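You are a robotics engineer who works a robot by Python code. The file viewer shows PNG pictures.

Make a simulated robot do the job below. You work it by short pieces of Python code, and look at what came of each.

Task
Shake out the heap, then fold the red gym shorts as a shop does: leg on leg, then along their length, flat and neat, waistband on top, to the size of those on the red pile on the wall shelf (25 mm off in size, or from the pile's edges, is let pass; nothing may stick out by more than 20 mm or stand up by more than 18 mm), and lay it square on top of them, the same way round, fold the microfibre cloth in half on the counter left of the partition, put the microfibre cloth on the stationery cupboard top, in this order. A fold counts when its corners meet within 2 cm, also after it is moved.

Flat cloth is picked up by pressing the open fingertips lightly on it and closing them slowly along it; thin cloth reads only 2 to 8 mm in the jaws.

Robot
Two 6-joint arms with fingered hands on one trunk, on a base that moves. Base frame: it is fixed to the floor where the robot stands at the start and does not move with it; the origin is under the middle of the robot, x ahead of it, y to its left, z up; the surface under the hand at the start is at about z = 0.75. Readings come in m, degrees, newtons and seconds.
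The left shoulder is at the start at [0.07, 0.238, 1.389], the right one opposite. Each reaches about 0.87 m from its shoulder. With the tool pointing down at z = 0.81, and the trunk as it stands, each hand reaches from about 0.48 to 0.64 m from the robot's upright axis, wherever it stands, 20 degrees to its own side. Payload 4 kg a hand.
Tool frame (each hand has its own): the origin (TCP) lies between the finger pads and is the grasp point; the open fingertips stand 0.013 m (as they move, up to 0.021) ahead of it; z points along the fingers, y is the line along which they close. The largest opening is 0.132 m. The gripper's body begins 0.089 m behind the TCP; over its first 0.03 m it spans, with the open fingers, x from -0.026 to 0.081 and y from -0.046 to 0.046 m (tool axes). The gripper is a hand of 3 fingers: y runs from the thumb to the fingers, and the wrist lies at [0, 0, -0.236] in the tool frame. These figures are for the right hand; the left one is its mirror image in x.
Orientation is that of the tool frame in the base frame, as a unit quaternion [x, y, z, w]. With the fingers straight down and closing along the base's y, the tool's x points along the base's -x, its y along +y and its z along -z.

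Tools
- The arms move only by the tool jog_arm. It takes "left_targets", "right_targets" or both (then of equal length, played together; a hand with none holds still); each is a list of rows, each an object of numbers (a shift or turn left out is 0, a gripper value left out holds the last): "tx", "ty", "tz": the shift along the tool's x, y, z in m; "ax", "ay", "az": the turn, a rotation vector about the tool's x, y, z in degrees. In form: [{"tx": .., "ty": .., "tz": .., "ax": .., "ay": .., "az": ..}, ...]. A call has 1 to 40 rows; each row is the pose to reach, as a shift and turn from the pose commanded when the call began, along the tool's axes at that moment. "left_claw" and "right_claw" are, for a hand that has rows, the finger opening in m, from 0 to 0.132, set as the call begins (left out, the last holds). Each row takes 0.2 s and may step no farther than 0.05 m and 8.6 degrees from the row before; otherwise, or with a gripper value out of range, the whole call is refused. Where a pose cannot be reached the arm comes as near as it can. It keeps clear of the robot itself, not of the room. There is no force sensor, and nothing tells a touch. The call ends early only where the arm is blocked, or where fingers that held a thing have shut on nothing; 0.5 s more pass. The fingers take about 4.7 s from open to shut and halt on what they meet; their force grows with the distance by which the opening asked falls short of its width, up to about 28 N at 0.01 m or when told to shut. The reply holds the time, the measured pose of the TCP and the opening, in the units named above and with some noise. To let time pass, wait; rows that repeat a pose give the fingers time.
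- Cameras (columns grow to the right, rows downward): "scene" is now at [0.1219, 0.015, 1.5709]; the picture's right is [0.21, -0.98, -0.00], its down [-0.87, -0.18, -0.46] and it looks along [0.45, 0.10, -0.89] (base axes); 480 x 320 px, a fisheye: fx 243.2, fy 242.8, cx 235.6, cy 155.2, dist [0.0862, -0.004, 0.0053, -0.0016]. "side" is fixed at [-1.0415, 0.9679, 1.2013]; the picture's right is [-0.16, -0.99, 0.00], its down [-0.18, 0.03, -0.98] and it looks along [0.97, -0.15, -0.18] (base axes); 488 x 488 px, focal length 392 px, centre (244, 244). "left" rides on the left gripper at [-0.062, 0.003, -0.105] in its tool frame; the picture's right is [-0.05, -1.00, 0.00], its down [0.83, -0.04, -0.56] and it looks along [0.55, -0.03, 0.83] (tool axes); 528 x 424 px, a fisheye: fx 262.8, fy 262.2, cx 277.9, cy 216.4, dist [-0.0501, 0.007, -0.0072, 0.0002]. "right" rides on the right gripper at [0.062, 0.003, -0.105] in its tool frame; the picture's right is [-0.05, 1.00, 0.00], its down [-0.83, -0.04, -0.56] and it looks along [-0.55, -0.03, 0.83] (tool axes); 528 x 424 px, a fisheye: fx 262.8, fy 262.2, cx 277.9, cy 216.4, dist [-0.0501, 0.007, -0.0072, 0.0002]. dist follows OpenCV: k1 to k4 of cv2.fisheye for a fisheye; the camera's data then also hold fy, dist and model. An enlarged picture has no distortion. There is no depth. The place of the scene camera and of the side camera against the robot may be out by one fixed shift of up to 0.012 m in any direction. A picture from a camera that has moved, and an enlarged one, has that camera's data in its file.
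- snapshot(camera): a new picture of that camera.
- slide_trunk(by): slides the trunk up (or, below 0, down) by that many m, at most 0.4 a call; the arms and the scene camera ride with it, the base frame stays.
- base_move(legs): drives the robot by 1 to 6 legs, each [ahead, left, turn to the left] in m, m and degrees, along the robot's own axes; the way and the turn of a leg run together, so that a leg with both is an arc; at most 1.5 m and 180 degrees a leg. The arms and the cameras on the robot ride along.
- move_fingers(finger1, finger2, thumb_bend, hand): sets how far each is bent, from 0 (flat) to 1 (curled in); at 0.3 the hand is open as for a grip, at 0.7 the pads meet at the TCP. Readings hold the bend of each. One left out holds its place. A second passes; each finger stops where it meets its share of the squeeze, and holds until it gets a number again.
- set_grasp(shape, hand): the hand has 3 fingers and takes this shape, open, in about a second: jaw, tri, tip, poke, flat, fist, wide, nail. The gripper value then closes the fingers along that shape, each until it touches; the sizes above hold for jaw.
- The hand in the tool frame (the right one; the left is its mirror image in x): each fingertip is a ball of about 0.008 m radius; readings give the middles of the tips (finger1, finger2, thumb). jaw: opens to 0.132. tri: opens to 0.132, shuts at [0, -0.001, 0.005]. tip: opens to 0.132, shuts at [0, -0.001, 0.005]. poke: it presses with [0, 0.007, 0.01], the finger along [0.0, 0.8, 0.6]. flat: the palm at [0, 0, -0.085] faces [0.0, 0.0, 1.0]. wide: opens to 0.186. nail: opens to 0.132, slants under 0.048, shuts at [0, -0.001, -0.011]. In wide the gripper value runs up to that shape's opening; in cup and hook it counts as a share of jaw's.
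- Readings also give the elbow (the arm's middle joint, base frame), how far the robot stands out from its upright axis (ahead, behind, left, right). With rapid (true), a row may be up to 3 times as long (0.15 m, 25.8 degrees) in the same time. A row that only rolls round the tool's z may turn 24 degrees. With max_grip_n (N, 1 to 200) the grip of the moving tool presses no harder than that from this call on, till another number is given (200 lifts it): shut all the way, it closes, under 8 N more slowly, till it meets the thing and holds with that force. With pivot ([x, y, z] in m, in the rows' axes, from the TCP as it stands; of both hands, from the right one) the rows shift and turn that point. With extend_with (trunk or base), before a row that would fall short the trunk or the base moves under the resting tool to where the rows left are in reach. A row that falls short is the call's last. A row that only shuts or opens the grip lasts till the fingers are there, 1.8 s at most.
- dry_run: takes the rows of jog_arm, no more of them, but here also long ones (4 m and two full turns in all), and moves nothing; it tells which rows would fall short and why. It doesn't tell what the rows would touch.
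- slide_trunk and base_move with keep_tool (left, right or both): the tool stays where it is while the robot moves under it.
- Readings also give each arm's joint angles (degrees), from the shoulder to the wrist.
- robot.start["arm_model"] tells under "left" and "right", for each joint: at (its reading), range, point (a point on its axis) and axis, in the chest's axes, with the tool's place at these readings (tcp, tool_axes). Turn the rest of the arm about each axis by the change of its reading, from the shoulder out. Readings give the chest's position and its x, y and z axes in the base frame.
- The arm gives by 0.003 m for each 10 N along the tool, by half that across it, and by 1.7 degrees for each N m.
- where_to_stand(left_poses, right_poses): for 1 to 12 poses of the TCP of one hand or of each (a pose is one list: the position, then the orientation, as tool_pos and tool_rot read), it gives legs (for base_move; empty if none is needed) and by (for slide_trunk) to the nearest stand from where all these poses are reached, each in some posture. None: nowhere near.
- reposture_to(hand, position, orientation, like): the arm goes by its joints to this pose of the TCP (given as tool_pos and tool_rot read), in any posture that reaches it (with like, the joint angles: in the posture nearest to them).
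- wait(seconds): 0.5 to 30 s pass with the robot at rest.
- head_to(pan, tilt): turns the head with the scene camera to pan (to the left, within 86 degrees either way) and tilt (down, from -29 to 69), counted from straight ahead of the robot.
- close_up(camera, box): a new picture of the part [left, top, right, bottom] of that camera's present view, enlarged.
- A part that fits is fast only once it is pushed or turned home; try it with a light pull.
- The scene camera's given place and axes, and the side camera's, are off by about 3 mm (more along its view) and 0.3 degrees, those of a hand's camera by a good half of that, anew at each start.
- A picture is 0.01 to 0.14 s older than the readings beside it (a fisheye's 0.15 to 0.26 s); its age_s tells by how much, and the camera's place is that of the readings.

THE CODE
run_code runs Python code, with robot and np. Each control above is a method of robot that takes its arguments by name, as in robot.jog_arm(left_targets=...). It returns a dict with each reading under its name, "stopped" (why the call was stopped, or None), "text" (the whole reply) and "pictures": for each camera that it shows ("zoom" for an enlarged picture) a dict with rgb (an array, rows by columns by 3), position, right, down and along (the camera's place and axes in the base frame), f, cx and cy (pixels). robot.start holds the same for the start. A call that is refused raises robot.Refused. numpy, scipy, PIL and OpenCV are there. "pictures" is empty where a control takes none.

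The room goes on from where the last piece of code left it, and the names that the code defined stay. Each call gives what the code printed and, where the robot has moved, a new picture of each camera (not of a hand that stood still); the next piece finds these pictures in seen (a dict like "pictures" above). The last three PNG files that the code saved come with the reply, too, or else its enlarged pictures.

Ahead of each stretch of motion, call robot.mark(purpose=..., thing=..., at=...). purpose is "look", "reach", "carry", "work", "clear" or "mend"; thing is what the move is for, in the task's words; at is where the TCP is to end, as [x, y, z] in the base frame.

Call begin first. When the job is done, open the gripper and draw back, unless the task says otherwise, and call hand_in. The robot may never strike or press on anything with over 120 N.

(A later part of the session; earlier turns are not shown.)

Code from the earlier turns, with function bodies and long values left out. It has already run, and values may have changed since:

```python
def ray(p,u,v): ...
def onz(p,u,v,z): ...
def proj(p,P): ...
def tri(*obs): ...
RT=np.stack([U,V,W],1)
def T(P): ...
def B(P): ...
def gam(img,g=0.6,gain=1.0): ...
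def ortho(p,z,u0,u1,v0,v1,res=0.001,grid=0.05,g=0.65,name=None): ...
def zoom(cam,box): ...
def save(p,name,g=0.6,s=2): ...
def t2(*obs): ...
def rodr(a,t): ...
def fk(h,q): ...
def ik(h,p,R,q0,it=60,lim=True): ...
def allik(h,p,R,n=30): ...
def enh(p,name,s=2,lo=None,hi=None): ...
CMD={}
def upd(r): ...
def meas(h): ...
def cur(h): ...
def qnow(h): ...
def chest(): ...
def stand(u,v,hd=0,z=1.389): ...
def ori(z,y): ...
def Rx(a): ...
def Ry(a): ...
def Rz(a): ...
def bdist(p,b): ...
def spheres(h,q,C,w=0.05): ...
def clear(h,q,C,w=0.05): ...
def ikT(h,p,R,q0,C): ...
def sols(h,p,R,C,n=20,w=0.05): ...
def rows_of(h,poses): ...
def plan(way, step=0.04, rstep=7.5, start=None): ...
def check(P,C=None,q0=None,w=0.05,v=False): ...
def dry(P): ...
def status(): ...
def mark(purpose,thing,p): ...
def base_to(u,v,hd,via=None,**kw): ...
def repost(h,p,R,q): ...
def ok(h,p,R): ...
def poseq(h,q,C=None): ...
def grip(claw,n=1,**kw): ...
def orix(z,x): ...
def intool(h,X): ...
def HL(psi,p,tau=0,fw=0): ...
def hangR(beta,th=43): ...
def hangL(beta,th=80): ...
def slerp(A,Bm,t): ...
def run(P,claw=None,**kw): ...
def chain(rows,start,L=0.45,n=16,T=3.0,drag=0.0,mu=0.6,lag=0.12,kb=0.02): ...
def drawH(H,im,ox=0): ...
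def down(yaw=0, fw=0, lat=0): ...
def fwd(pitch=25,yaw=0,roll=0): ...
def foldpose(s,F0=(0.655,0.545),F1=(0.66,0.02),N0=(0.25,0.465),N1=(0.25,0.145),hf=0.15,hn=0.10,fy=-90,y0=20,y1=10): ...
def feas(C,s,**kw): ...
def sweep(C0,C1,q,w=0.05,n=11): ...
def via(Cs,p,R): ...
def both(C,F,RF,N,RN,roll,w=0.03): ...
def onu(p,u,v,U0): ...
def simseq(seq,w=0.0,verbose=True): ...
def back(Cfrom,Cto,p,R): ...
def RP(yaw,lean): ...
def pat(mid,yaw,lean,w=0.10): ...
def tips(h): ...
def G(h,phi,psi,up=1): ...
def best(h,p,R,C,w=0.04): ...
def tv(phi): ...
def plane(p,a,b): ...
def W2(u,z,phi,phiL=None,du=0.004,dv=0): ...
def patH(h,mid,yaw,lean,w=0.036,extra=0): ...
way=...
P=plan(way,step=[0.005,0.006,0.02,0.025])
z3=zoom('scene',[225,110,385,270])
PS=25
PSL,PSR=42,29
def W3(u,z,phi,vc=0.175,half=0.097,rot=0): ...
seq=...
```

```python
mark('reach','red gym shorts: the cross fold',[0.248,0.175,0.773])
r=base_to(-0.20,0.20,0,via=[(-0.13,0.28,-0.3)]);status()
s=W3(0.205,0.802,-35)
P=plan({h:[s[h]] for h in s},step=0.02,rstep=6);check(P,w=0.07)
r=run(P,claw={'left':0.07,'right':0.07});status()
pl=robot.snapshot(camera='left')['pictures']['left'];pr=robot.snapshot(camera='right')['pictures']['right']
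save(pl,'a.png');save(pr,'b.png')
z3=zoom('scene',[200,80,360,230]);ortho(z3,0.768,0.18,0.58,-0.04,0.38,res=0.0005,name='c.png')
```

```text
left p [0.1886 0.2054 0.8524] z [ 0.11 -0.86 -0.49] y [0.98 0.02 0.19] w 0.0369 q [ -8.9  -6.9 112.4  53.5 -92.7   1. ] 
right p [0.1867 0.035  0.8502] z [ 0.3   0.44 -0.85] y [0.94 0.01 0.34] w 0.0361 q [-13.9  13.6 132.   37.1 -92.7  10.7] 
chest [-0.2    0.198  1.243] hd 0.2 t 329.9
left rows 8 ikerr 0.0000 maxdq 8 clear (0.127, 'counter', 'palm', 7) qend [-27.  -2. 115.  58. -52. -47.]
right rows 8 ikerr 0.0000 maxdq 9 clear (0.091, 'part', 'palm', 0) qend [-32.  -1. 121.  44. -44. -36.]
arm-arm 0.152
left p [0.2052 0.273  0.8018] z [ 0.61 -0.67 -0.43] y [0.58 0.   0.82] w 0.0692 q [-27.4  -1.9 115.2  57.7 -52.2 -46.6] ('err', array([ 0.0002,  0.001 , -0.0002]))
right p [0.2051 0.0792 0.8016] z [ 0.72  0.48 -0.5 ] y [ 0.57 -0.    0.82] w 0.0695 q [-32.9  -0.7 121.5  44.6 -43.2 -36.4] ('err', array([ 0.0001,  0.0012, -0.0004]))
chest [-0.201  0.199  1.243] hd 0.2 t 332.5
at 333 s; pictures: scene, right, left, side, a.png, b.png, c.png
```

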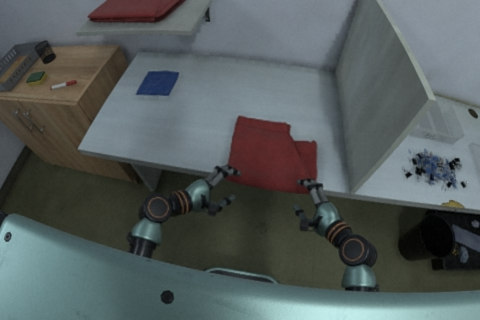

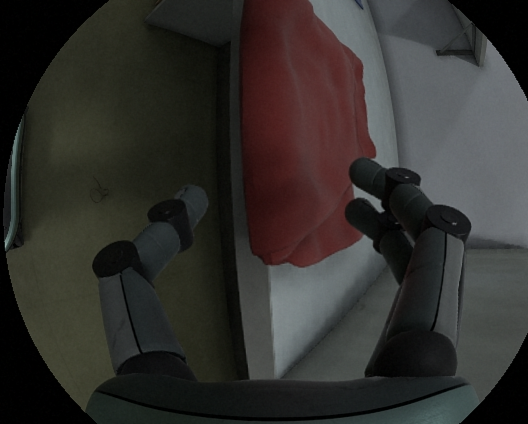

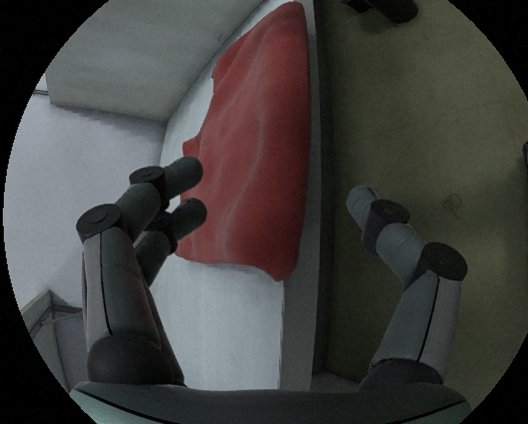

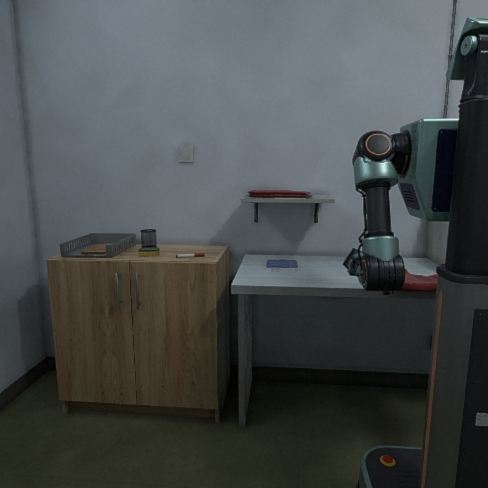

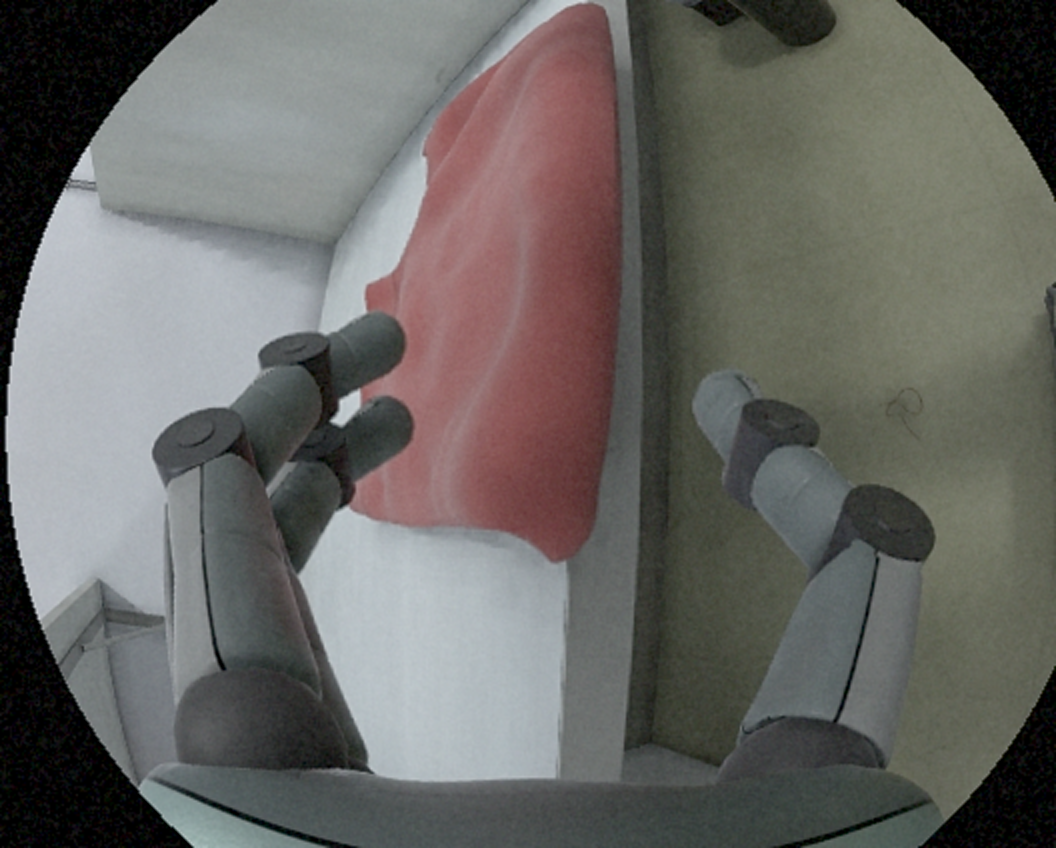

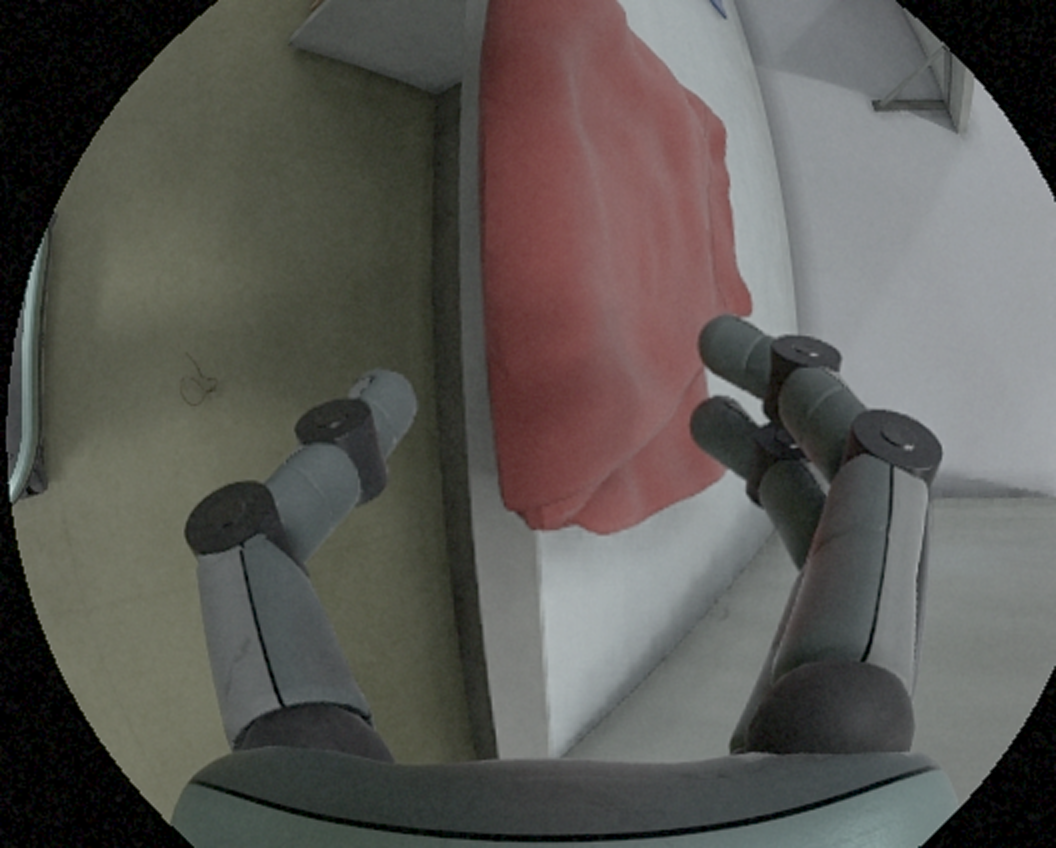

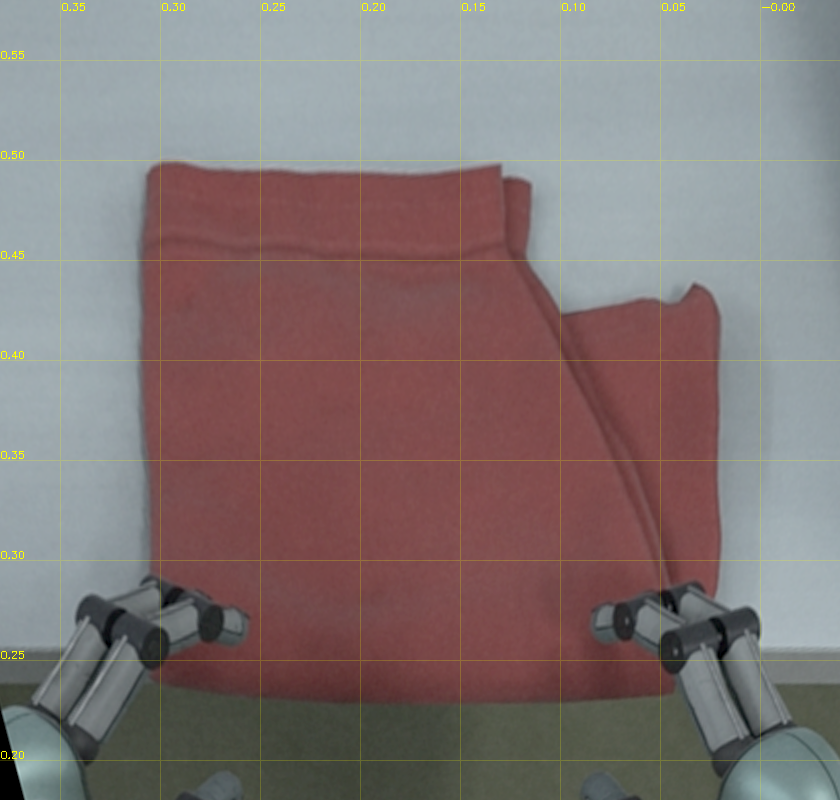

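```python
z2=zoom('side',[390,255,450,305]);save(z2,'a.png',g=0.6,s=2)
for nm,p,pts in (('L',pl,[(596,520),(604,440),(612,370),(620,280)]),('R',pr,[(500,490),(492,420),(485,330),(480,200)])):
    for x,y in pts:
        o,d=ray(p,x/2,y/2);o=T(o);d=RT.T@d
        print(nm,[np.round(o+d*(U-o[0])/d[0],3).tolist() for U in (0.235,0.245)])
zl=zoom('left',[200,170,340,310]);save(zl,'b.png',g=0.55,s=2)
zr=zoom('right',[220,170,360,310]);save(zr,'c.png',g=0.55,s=2)
```

```text
L [[0.235, 0.3, 0.762], [0.245, 0.3, 0.754]]
L [[0.235, 0.274, 0.76], [0.245, 0.273, 0.751]]
L [[0.235, 0.25, 0.757], [0.245, 0.247, 0.748]]
L [[0.235, 0.216, 0.754], [0.245, 0.209, 0.744]]
R [[0.235, 0.049, 0.755], [0.245, 0.047, 0.746]]
R [[0.235, 0.073, 0.753], [0.245, 0.072, 0.744]]
R [[0.235, 0.104, 0.752], [0.245, 0.105, 0.742]]
R [[0.235, 0.152, 0.751], [0.245, 0.157, 0.741]]
at 333 s; pictures: a.png, b.png, c.png
```

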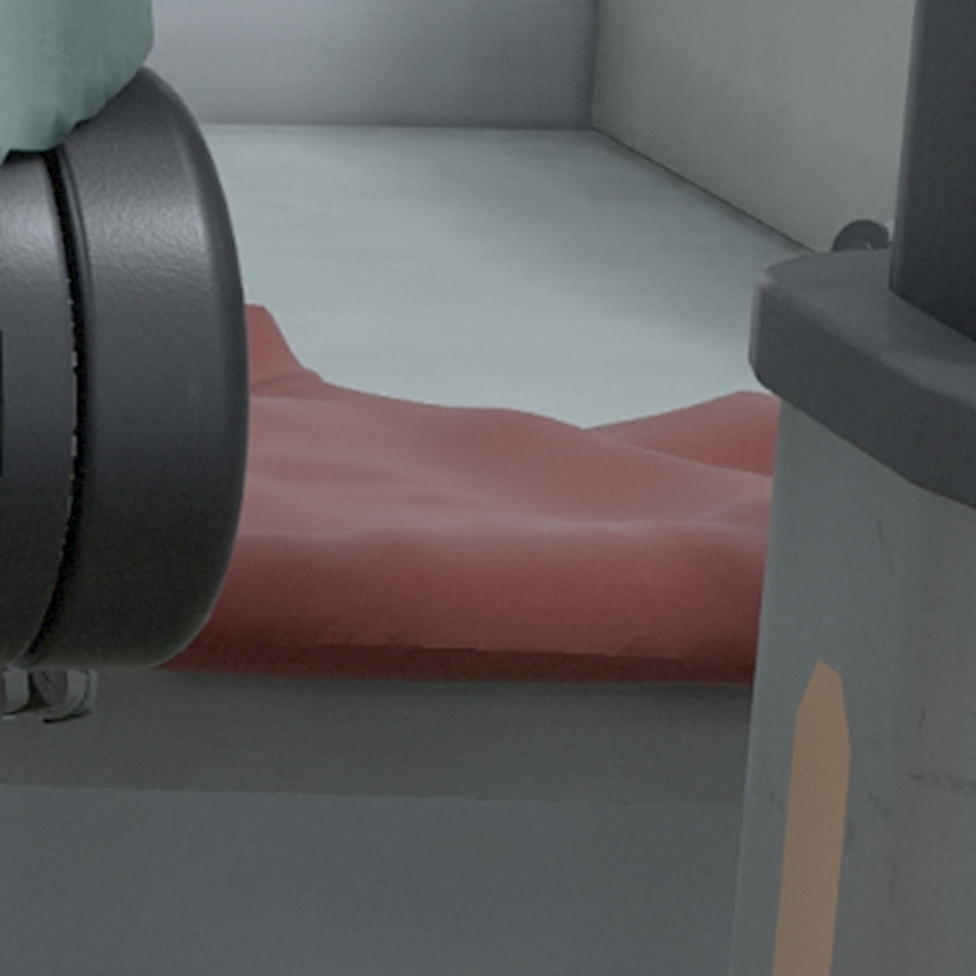

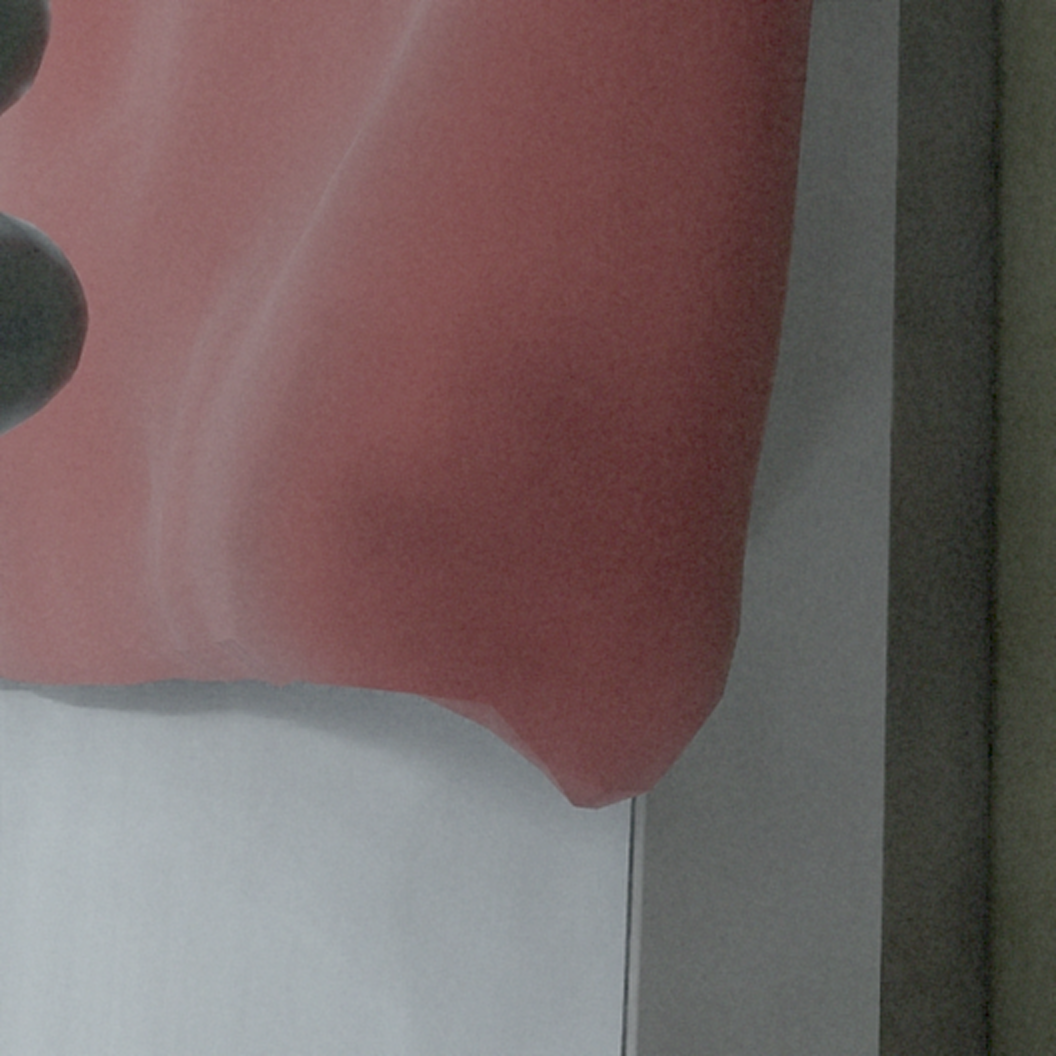

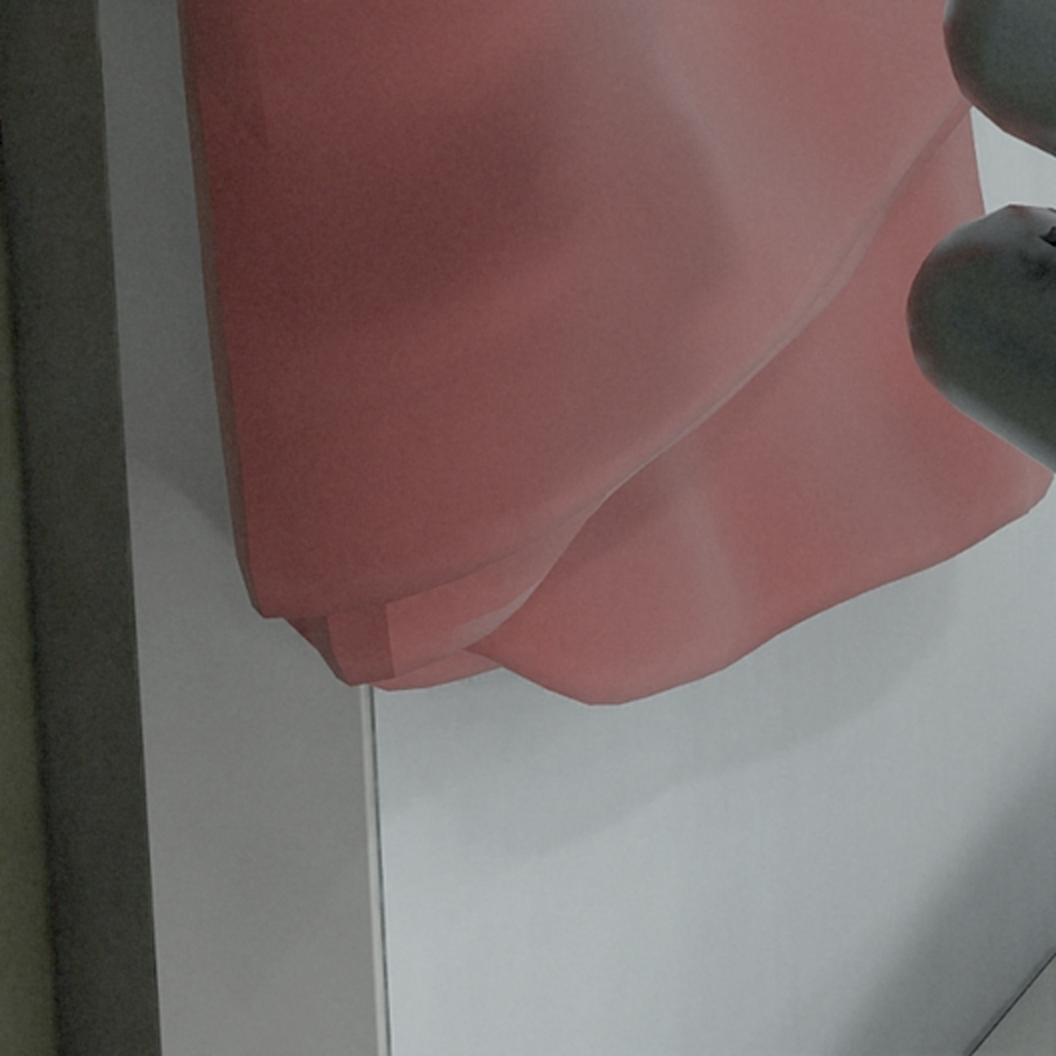

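```python
s={'left':([0.2545,0.275,0.774],G('left',-35,PSL,1)),'right':([0.2525,0.079,0.771],G('right',-35,PSR,1))}
P=plan({h:[s[h]] for h in s},step=0.014,rstep=6);check(P,w=0.07)
r=run(P)
r=grip({'left':0.0,'right':0.0},n=2,max_grip_n=12)
status();print(np.round(tips('left'),4),np.round(tips('right'),4))
zl=zoom('left',[170,100,400,330]);save(zl,'a.png',g=0.55,s=2)
zr=zoom('right',[160,100,390,330]);save(zr,'b.png',g=0.55,s=2)
z3=zoom('scene',[200,80,360,230]);ortho(z3,0.768,0.18,0.58,-0.04,0.38,res=0.0005,name='c.png')
```

```text
left rows 5 ikerr 0.0000 maxdq 3 clear (0.071, 'counter', 'palm', 4) qend [-17.  -1. 103.  60. -51. -49.]
right rows 5 ikerr 0.0002 maxdq 3 clear (0.085, 'counter', 'palm', 4) qend [-23.  -1. 110.  46. -42. -38.]
arm-arm 0.174
left p [0.2553 0.2753 0.7737] z [ 0.61 -0.67 -0.43] y [0.57 0.   0.82] w 0.0008 q [-17.8  -1.  103.3  59.8 -50.5 -48.8] ('err', array([ 0.0008,  0.0003, -0.0003]))
right p [0.2537 0.08   0.7706] z [ 0.72  0.48 -0.5 ] y [ 0.57 -0.    0.82] w 0.0038 q [-23.3  -0.7 110.   46.1 -41.8 -38.3] ('err', array([ 0.0012,  0.001 , -0.0004]))
chest [-0.2    0.199  1.243] hd 0.2 t 337.9
[[0.2575 0.2612 0.7817]
 [0.2725 0.2795 0.7756]
 [0.251  0.2717 0.7605]] [[0.2612 0.0939 0.7829]
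 [0.2699 0.0727 0.7736]
 [0.2506 0.0825 0.758 ]]
at 339 s; pictures: scene, right, left, side, a.png, b.png, c.png
```

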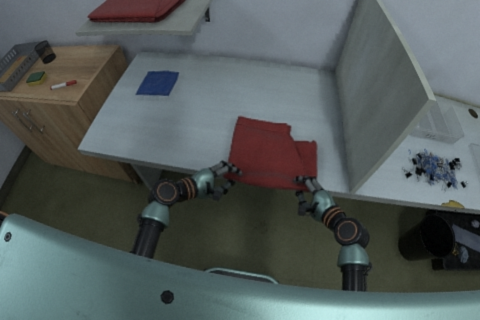

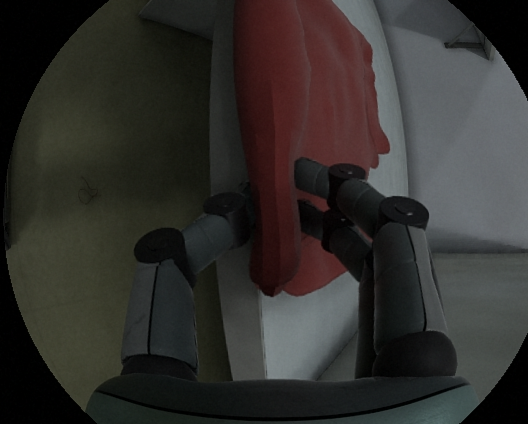

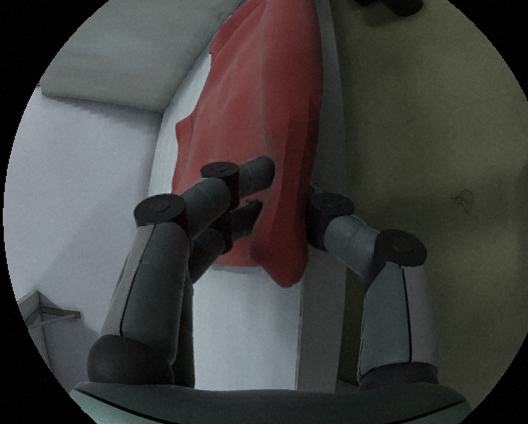

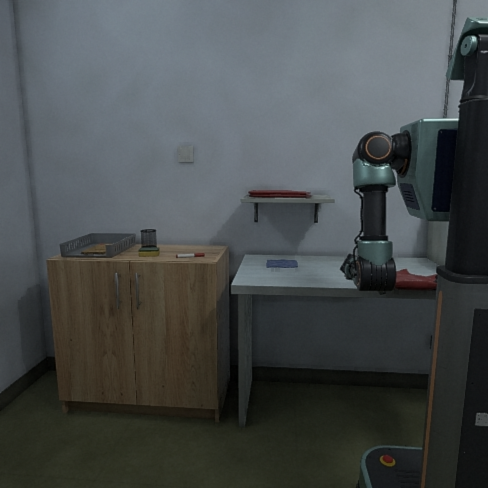

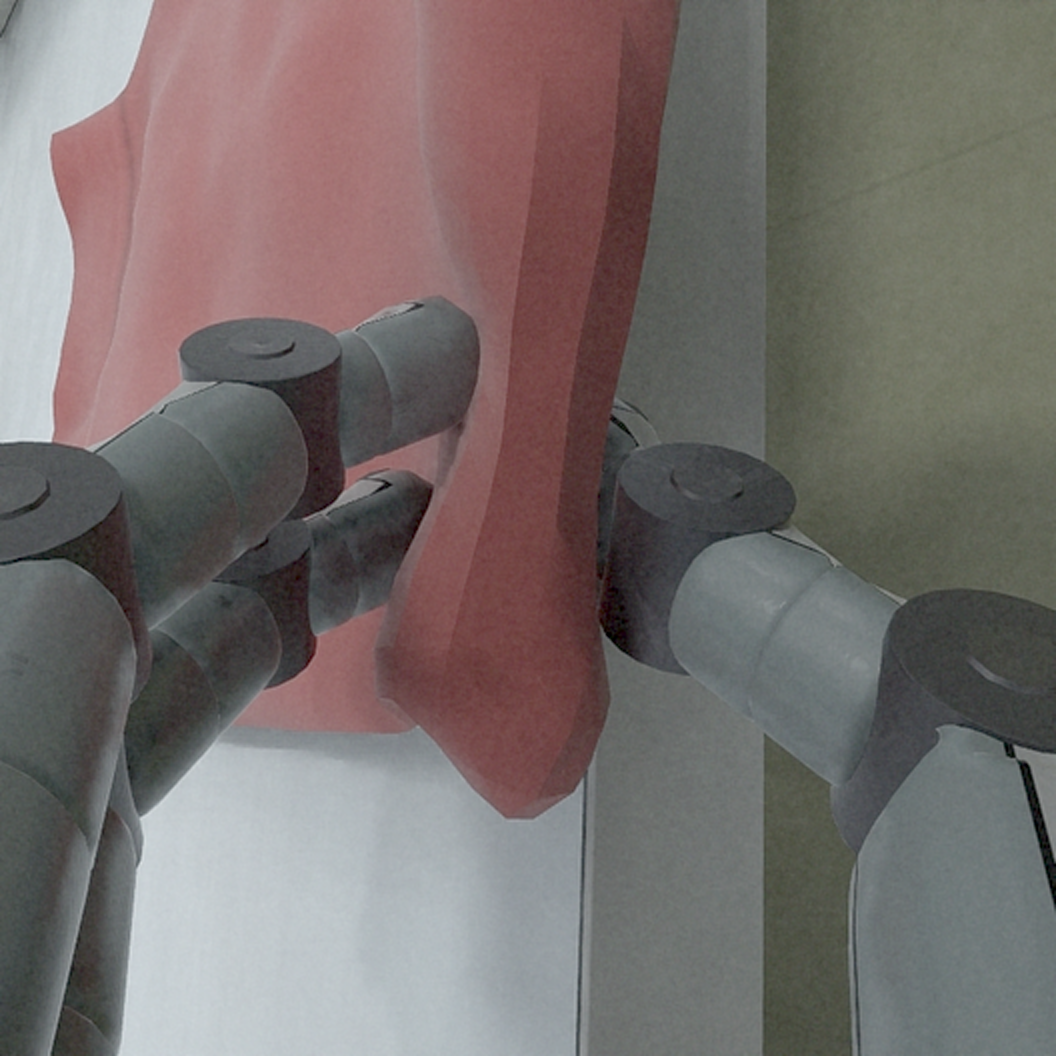

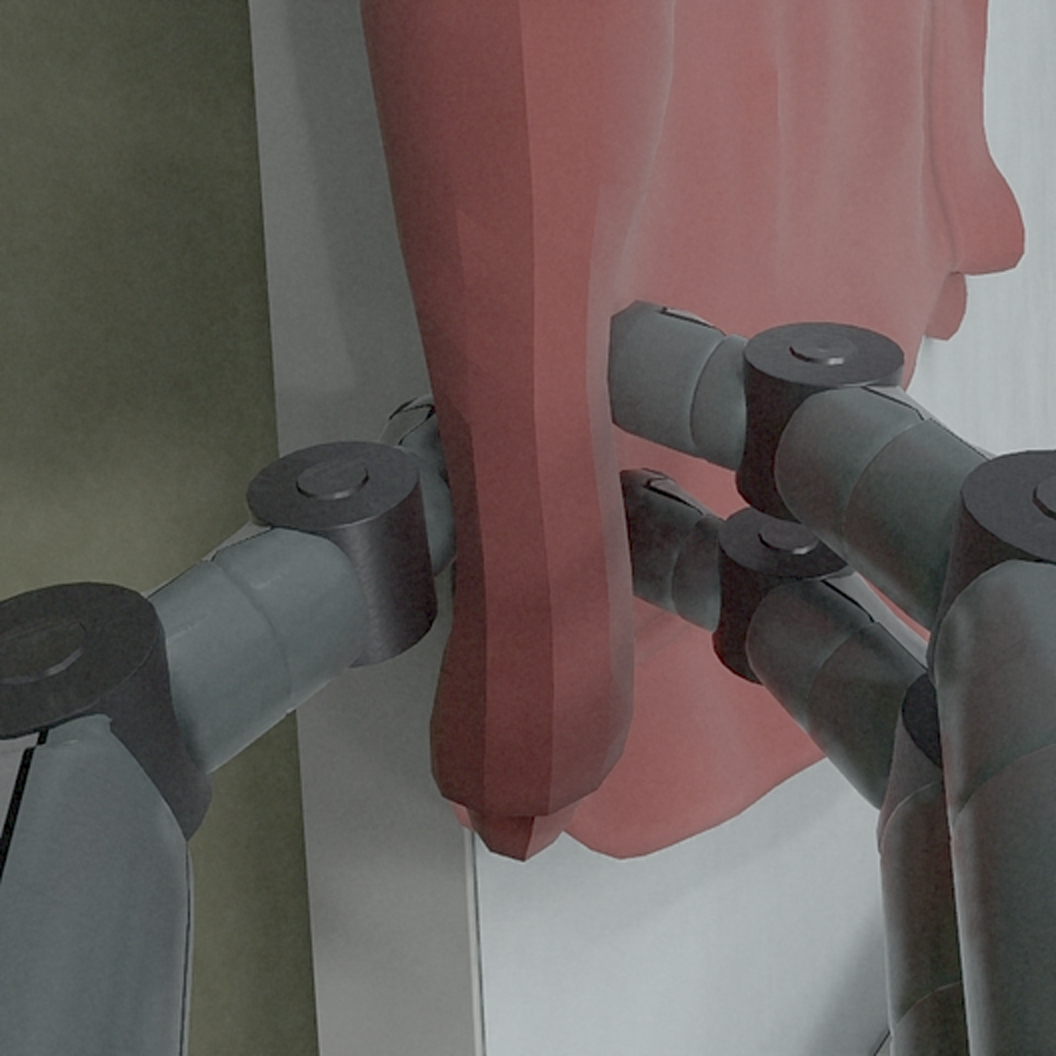

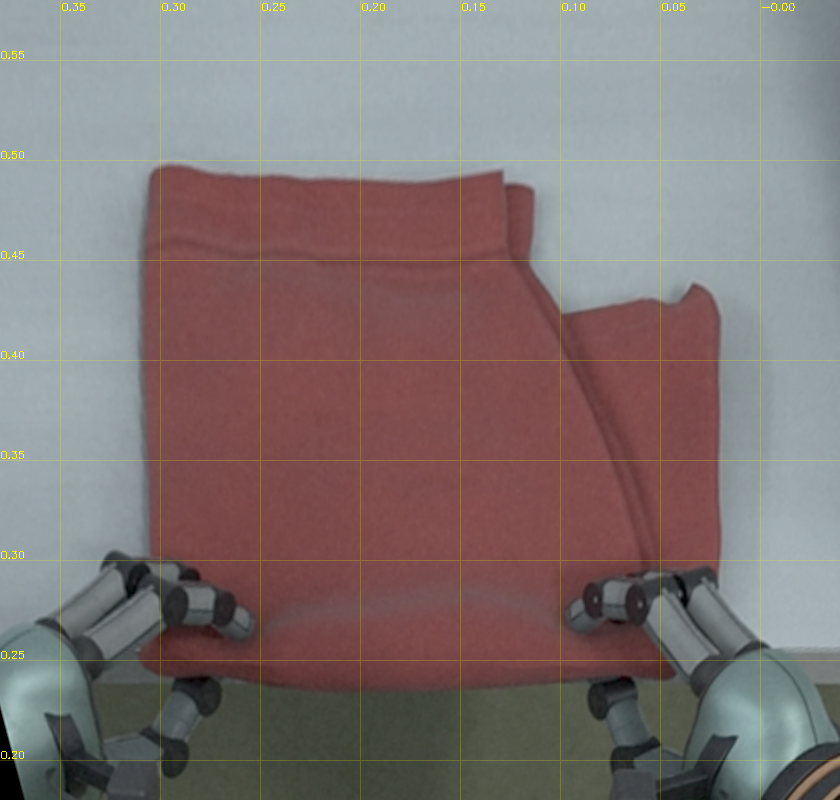

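```python
def W3(u,z,phi,vc=0.177,half=0.098,rot=0):
    M=Rz(rot);c=np.array([u,vc,z])
    return {'left':(c+M@[0.001,half,0.001],M@G('left',phi,PSL,1)),'right':(c+M@[-0.001,-half,-0.001],M@G('right',phi,PSR,1))}
s1,s2=W3(0.255,0.795,-38),W3(0.285,0.85,-50)
P=plan({h:[s1[h],s2[h]] for h in s1},step=0.014,rstep=6);check(P,w=0.0)
mark('carry','red gym shorts',[0.59,0.70,1.14])
r=run(P)
if not r['stopped']:
    r=upd(robot.slide_trunk(by=0.245));CMD.clear();print(r['stopped'])
status()
z2=zoom('side',[350,170,470,300]);save(z2,'a.png',g=0.6,s=2)
save(robot.snapshot(camera='left')['pictures']['left'],'b.png');save(robot.snapshot(camera='right')['pictures']['right'],'c.png')
```

```text
left rows 7 ikerr 0.0000 maxdq 6 clear (0.077, 'counter', 'palm', 0) qend [ -6.  -1. 113.  43. -74. -16.]
right rows 7 ikerr 0.0000 maxdq 5 clear (0.064, 'part', 'wrist', 6) qend [ -9.  -1. 120.  30. -73. -10.]
arm-arm 0.175
None
left p [0.2868 0.2758 1.0947] z [ 0.48 -0.67 -0.57] y [0.77 0.   0.64] w 0.0004 q [ -6.5  -1.1 113.4  43.7 -73.4 -16.5] 
right p [0.2859 0.0802 1.0921] z [ 0.56  0.48 -0.67] y [ 0.77 -0.    0.64] w 0.0042 q [ -9.7  -0.9 120.4  29.5 -73.2  -9.8] 
chest [-0.199  0.199  1.489] hd 0.2 t 344.8
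at 346 s; pictures: scene, right, left, side, a.png, b.png, c.png
```

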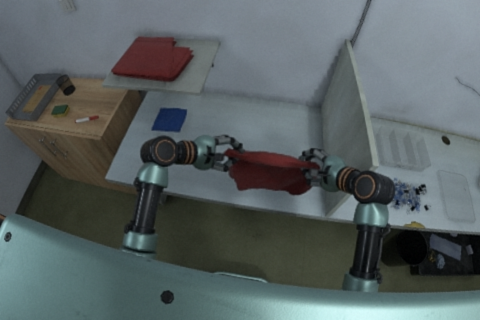

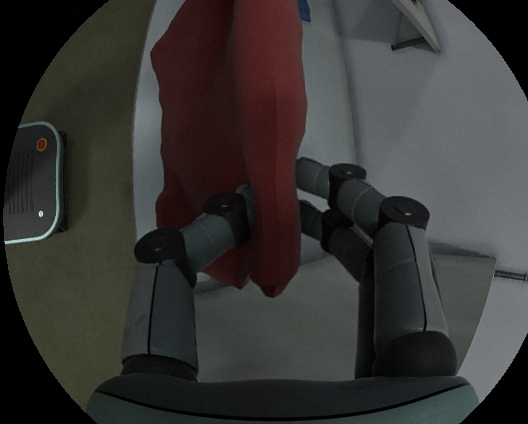

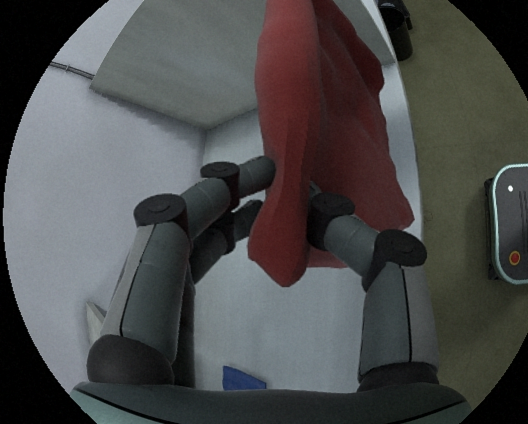

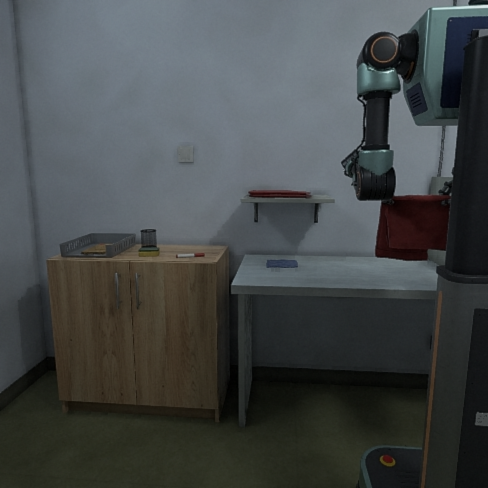

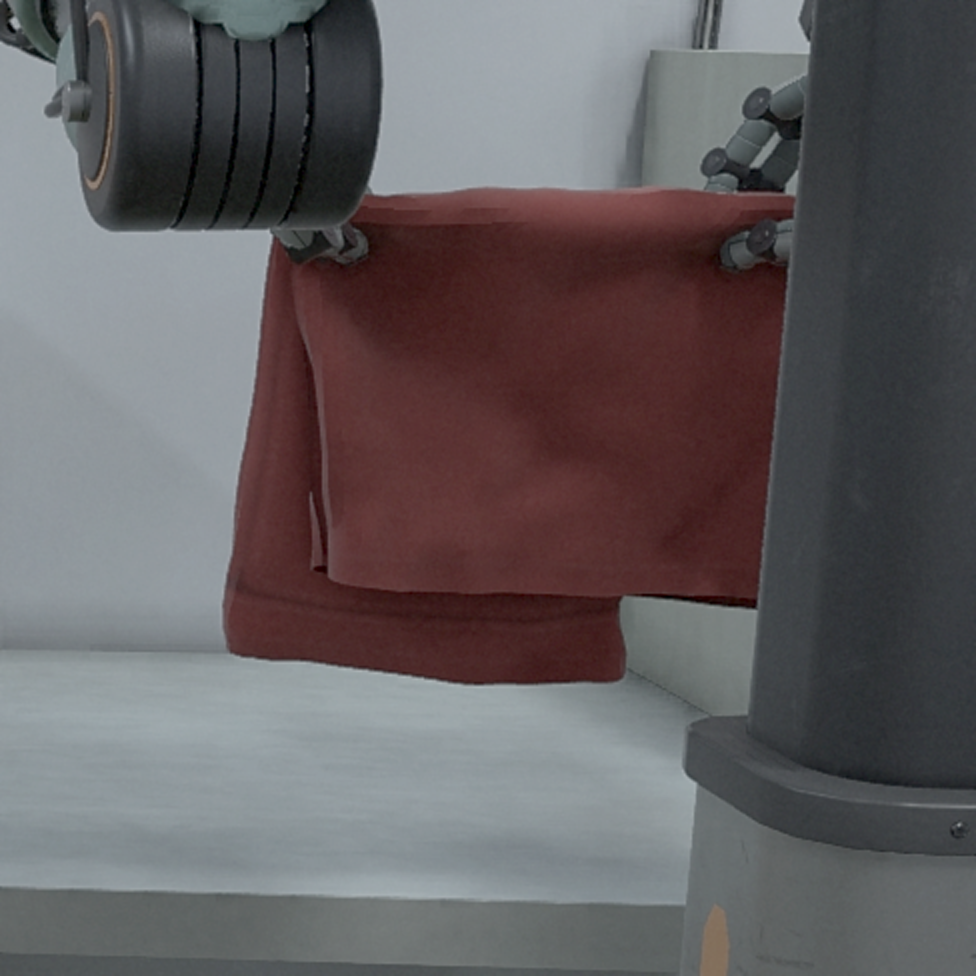

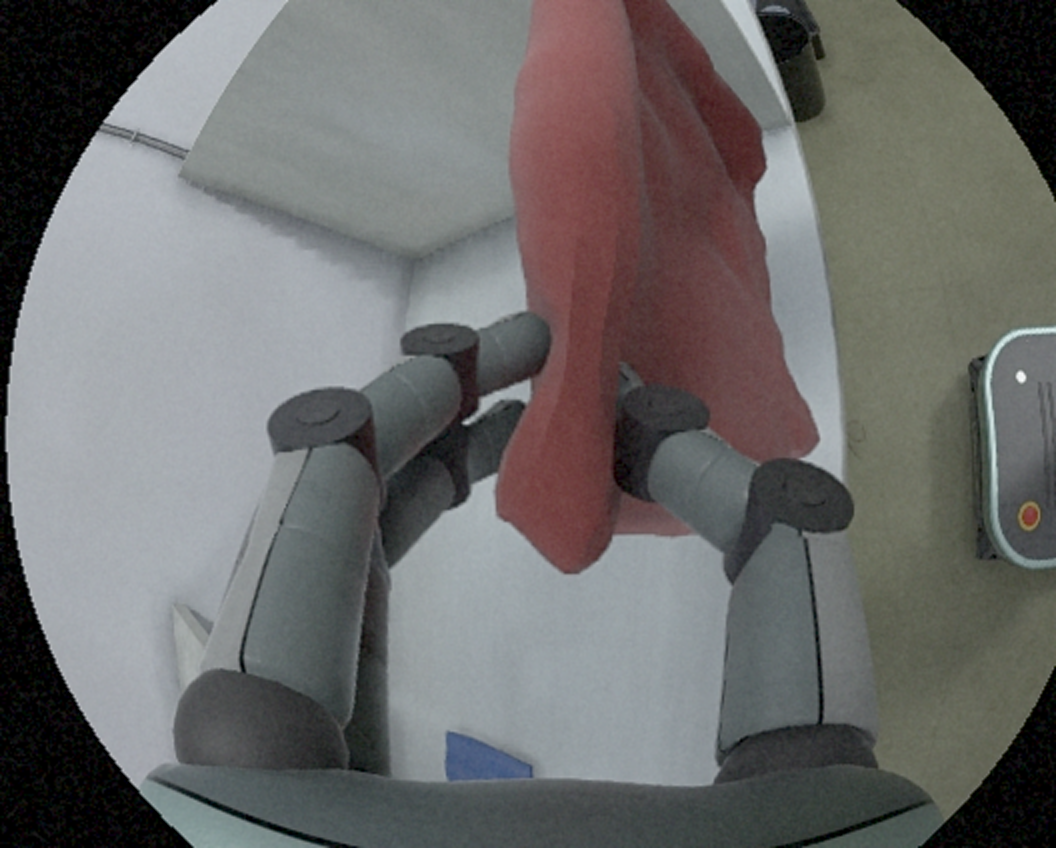

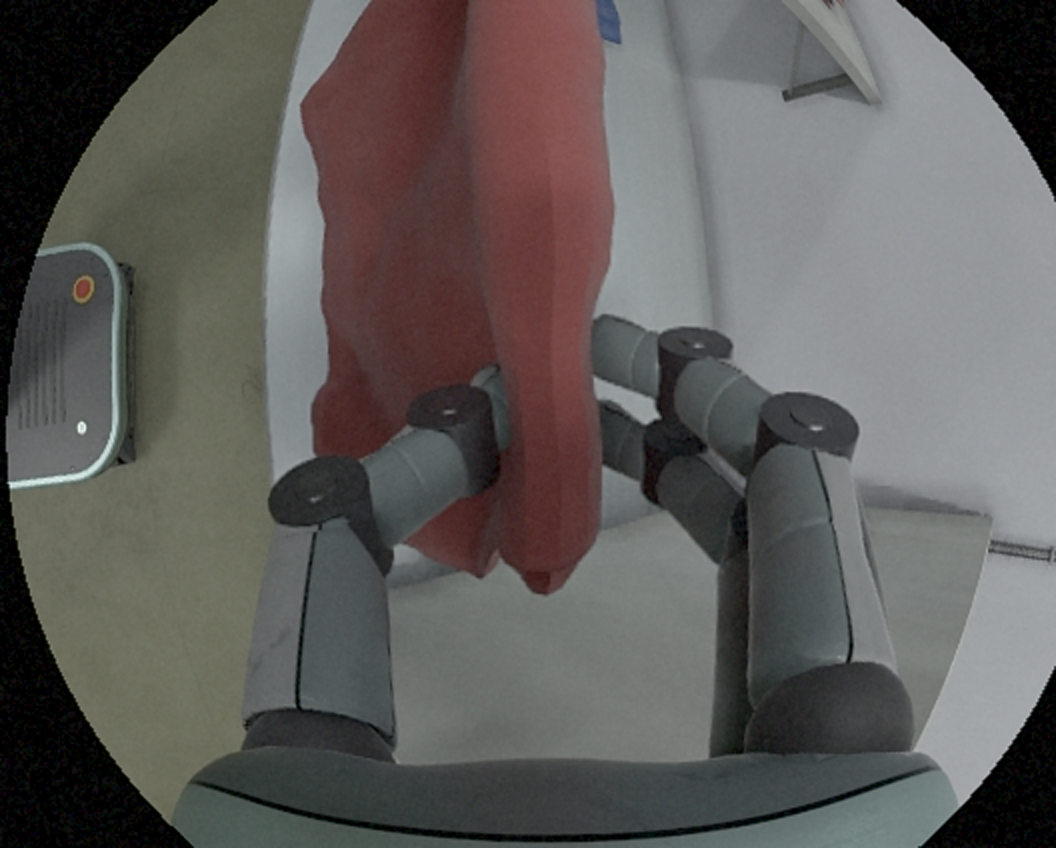

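```python
pl=robot.snapshot(camera='left')['pictures']['left'];pr=robot.snapshot(camera='right')['pictures']['right']
print('inner hem',t2((z2,333/2,580/2),(pl,818/2,440/2),(pr,302/2,103/2)))
print('waist left',t2((z2,230/2,653/2),(pl,692/2,533/2)))
for x,y in ((230,653),(480,684),(625,678),(500,593),(760,600),(520,190)):
    o,d=ray(z2,x/2,y/2);o=T(o);d=RT.T@d;print([np.round(o+d*(U-o[0])/d[0],3).tolist() for U in (0.28,0.33)])
s1,s2=W3(0.37,1.27,-50),W3(0.46,1.40,-45)
P=plan({h:[s1[h],s2[h]] for h in s1},step=0.025,rstep=6);check(P,w=0.0);dry(P)
```

```text
inner hem (array([0.2544, 0.2637, 0.9203]), [0.0053, 0.0018, 0.0058])
waist left (array([0.3471, 0.3042, 0.867 ]), [0.0095, 0.0095])
[[0.28, 0.311, 0.879], [0.33, 0.299, 0.869]]
[[0.28, 0.185, 0.866], [0.33, 0.169, 0.855]]
[[0.28, 0.113, 0.87], [0.33, 0.095, 0.859]]
[[0.28, 0.178, 0.913], [0.33, 0.162, 0.904]]
[[0.28, 0.051, 0.912], [0.33, 0.03, 0.903]]
[[0.28, 0.184, 1.118], [0.33, 0.168, 1.115]]
left rows 15 ikerr 0.0000 maxdq 4 clear (0.254, 'shelf', 'finger', 1) qend [ 47.  -1.  96.  41. -96.   5.]
right rows 15 ikerr 0.0000 maxdq 4 clear (0.069, 'part', 'neck', 0) qend [  47.   -0.  102.   29. -102.    7.]
arm-arm 0.175
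every row is in reach
left fingertips at the last pose, as now bent (base frame): [[0.514, 0.138, 1.41], [0.531, 0.153, 1.401], [0.507, 0.15, 1.39]]
right fingertips at the last pose, as now bent (base frame): [[0.476, -0.026, 1.411], [0.476, -0.048, 1.401], [0.459, -0.033, 1.389]]
at 348 s; pictures: scene, side
```

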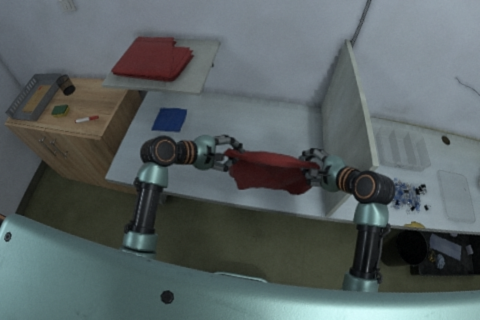

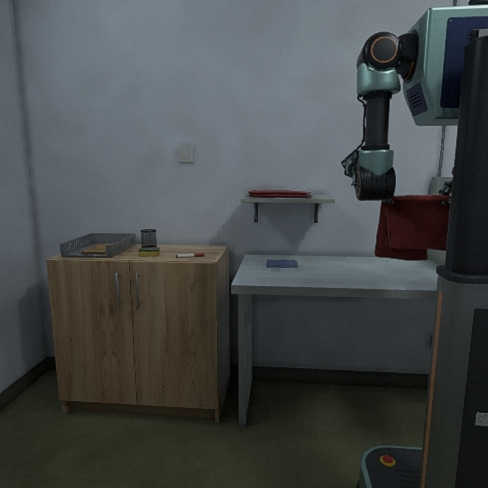

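```python
r=run(P)
print(r['stopped'])
r=base_to(0.04,0.722,-2.0);status()
z3=zoom('scene',[180,30,380,230]);save(z3,'a.png',g=0.6,s=2)
save(robot.snapshot(camera='left')['pictures']['left'],'b.png');save(robot.snapshot(camera='right')['pictures']['right'],'c.png')
```

```text
None
left p [0.7017 0.7731 1.4017] z [ 0.5  -0.69 -0.52] y [ 0.71 -0.02  0.71] w 0.0004 q [ 46.6  -1.1  97.3  41.5 -96.6   5.7] 
right p [0.6924 0.5783 1.4002] z [ 0.63  0.46 -0.62] y [ 0.71 -0.02  0.7 ] w 0.0042 q [  46.8   -0.4  103.2   29.3 -103.1    7.1] 
chest [0.043 0.72  1.489] hd -1.8 t 355.3
at 356 s; pictures: scene, right, left, side, a.png, b.png, c.png
```

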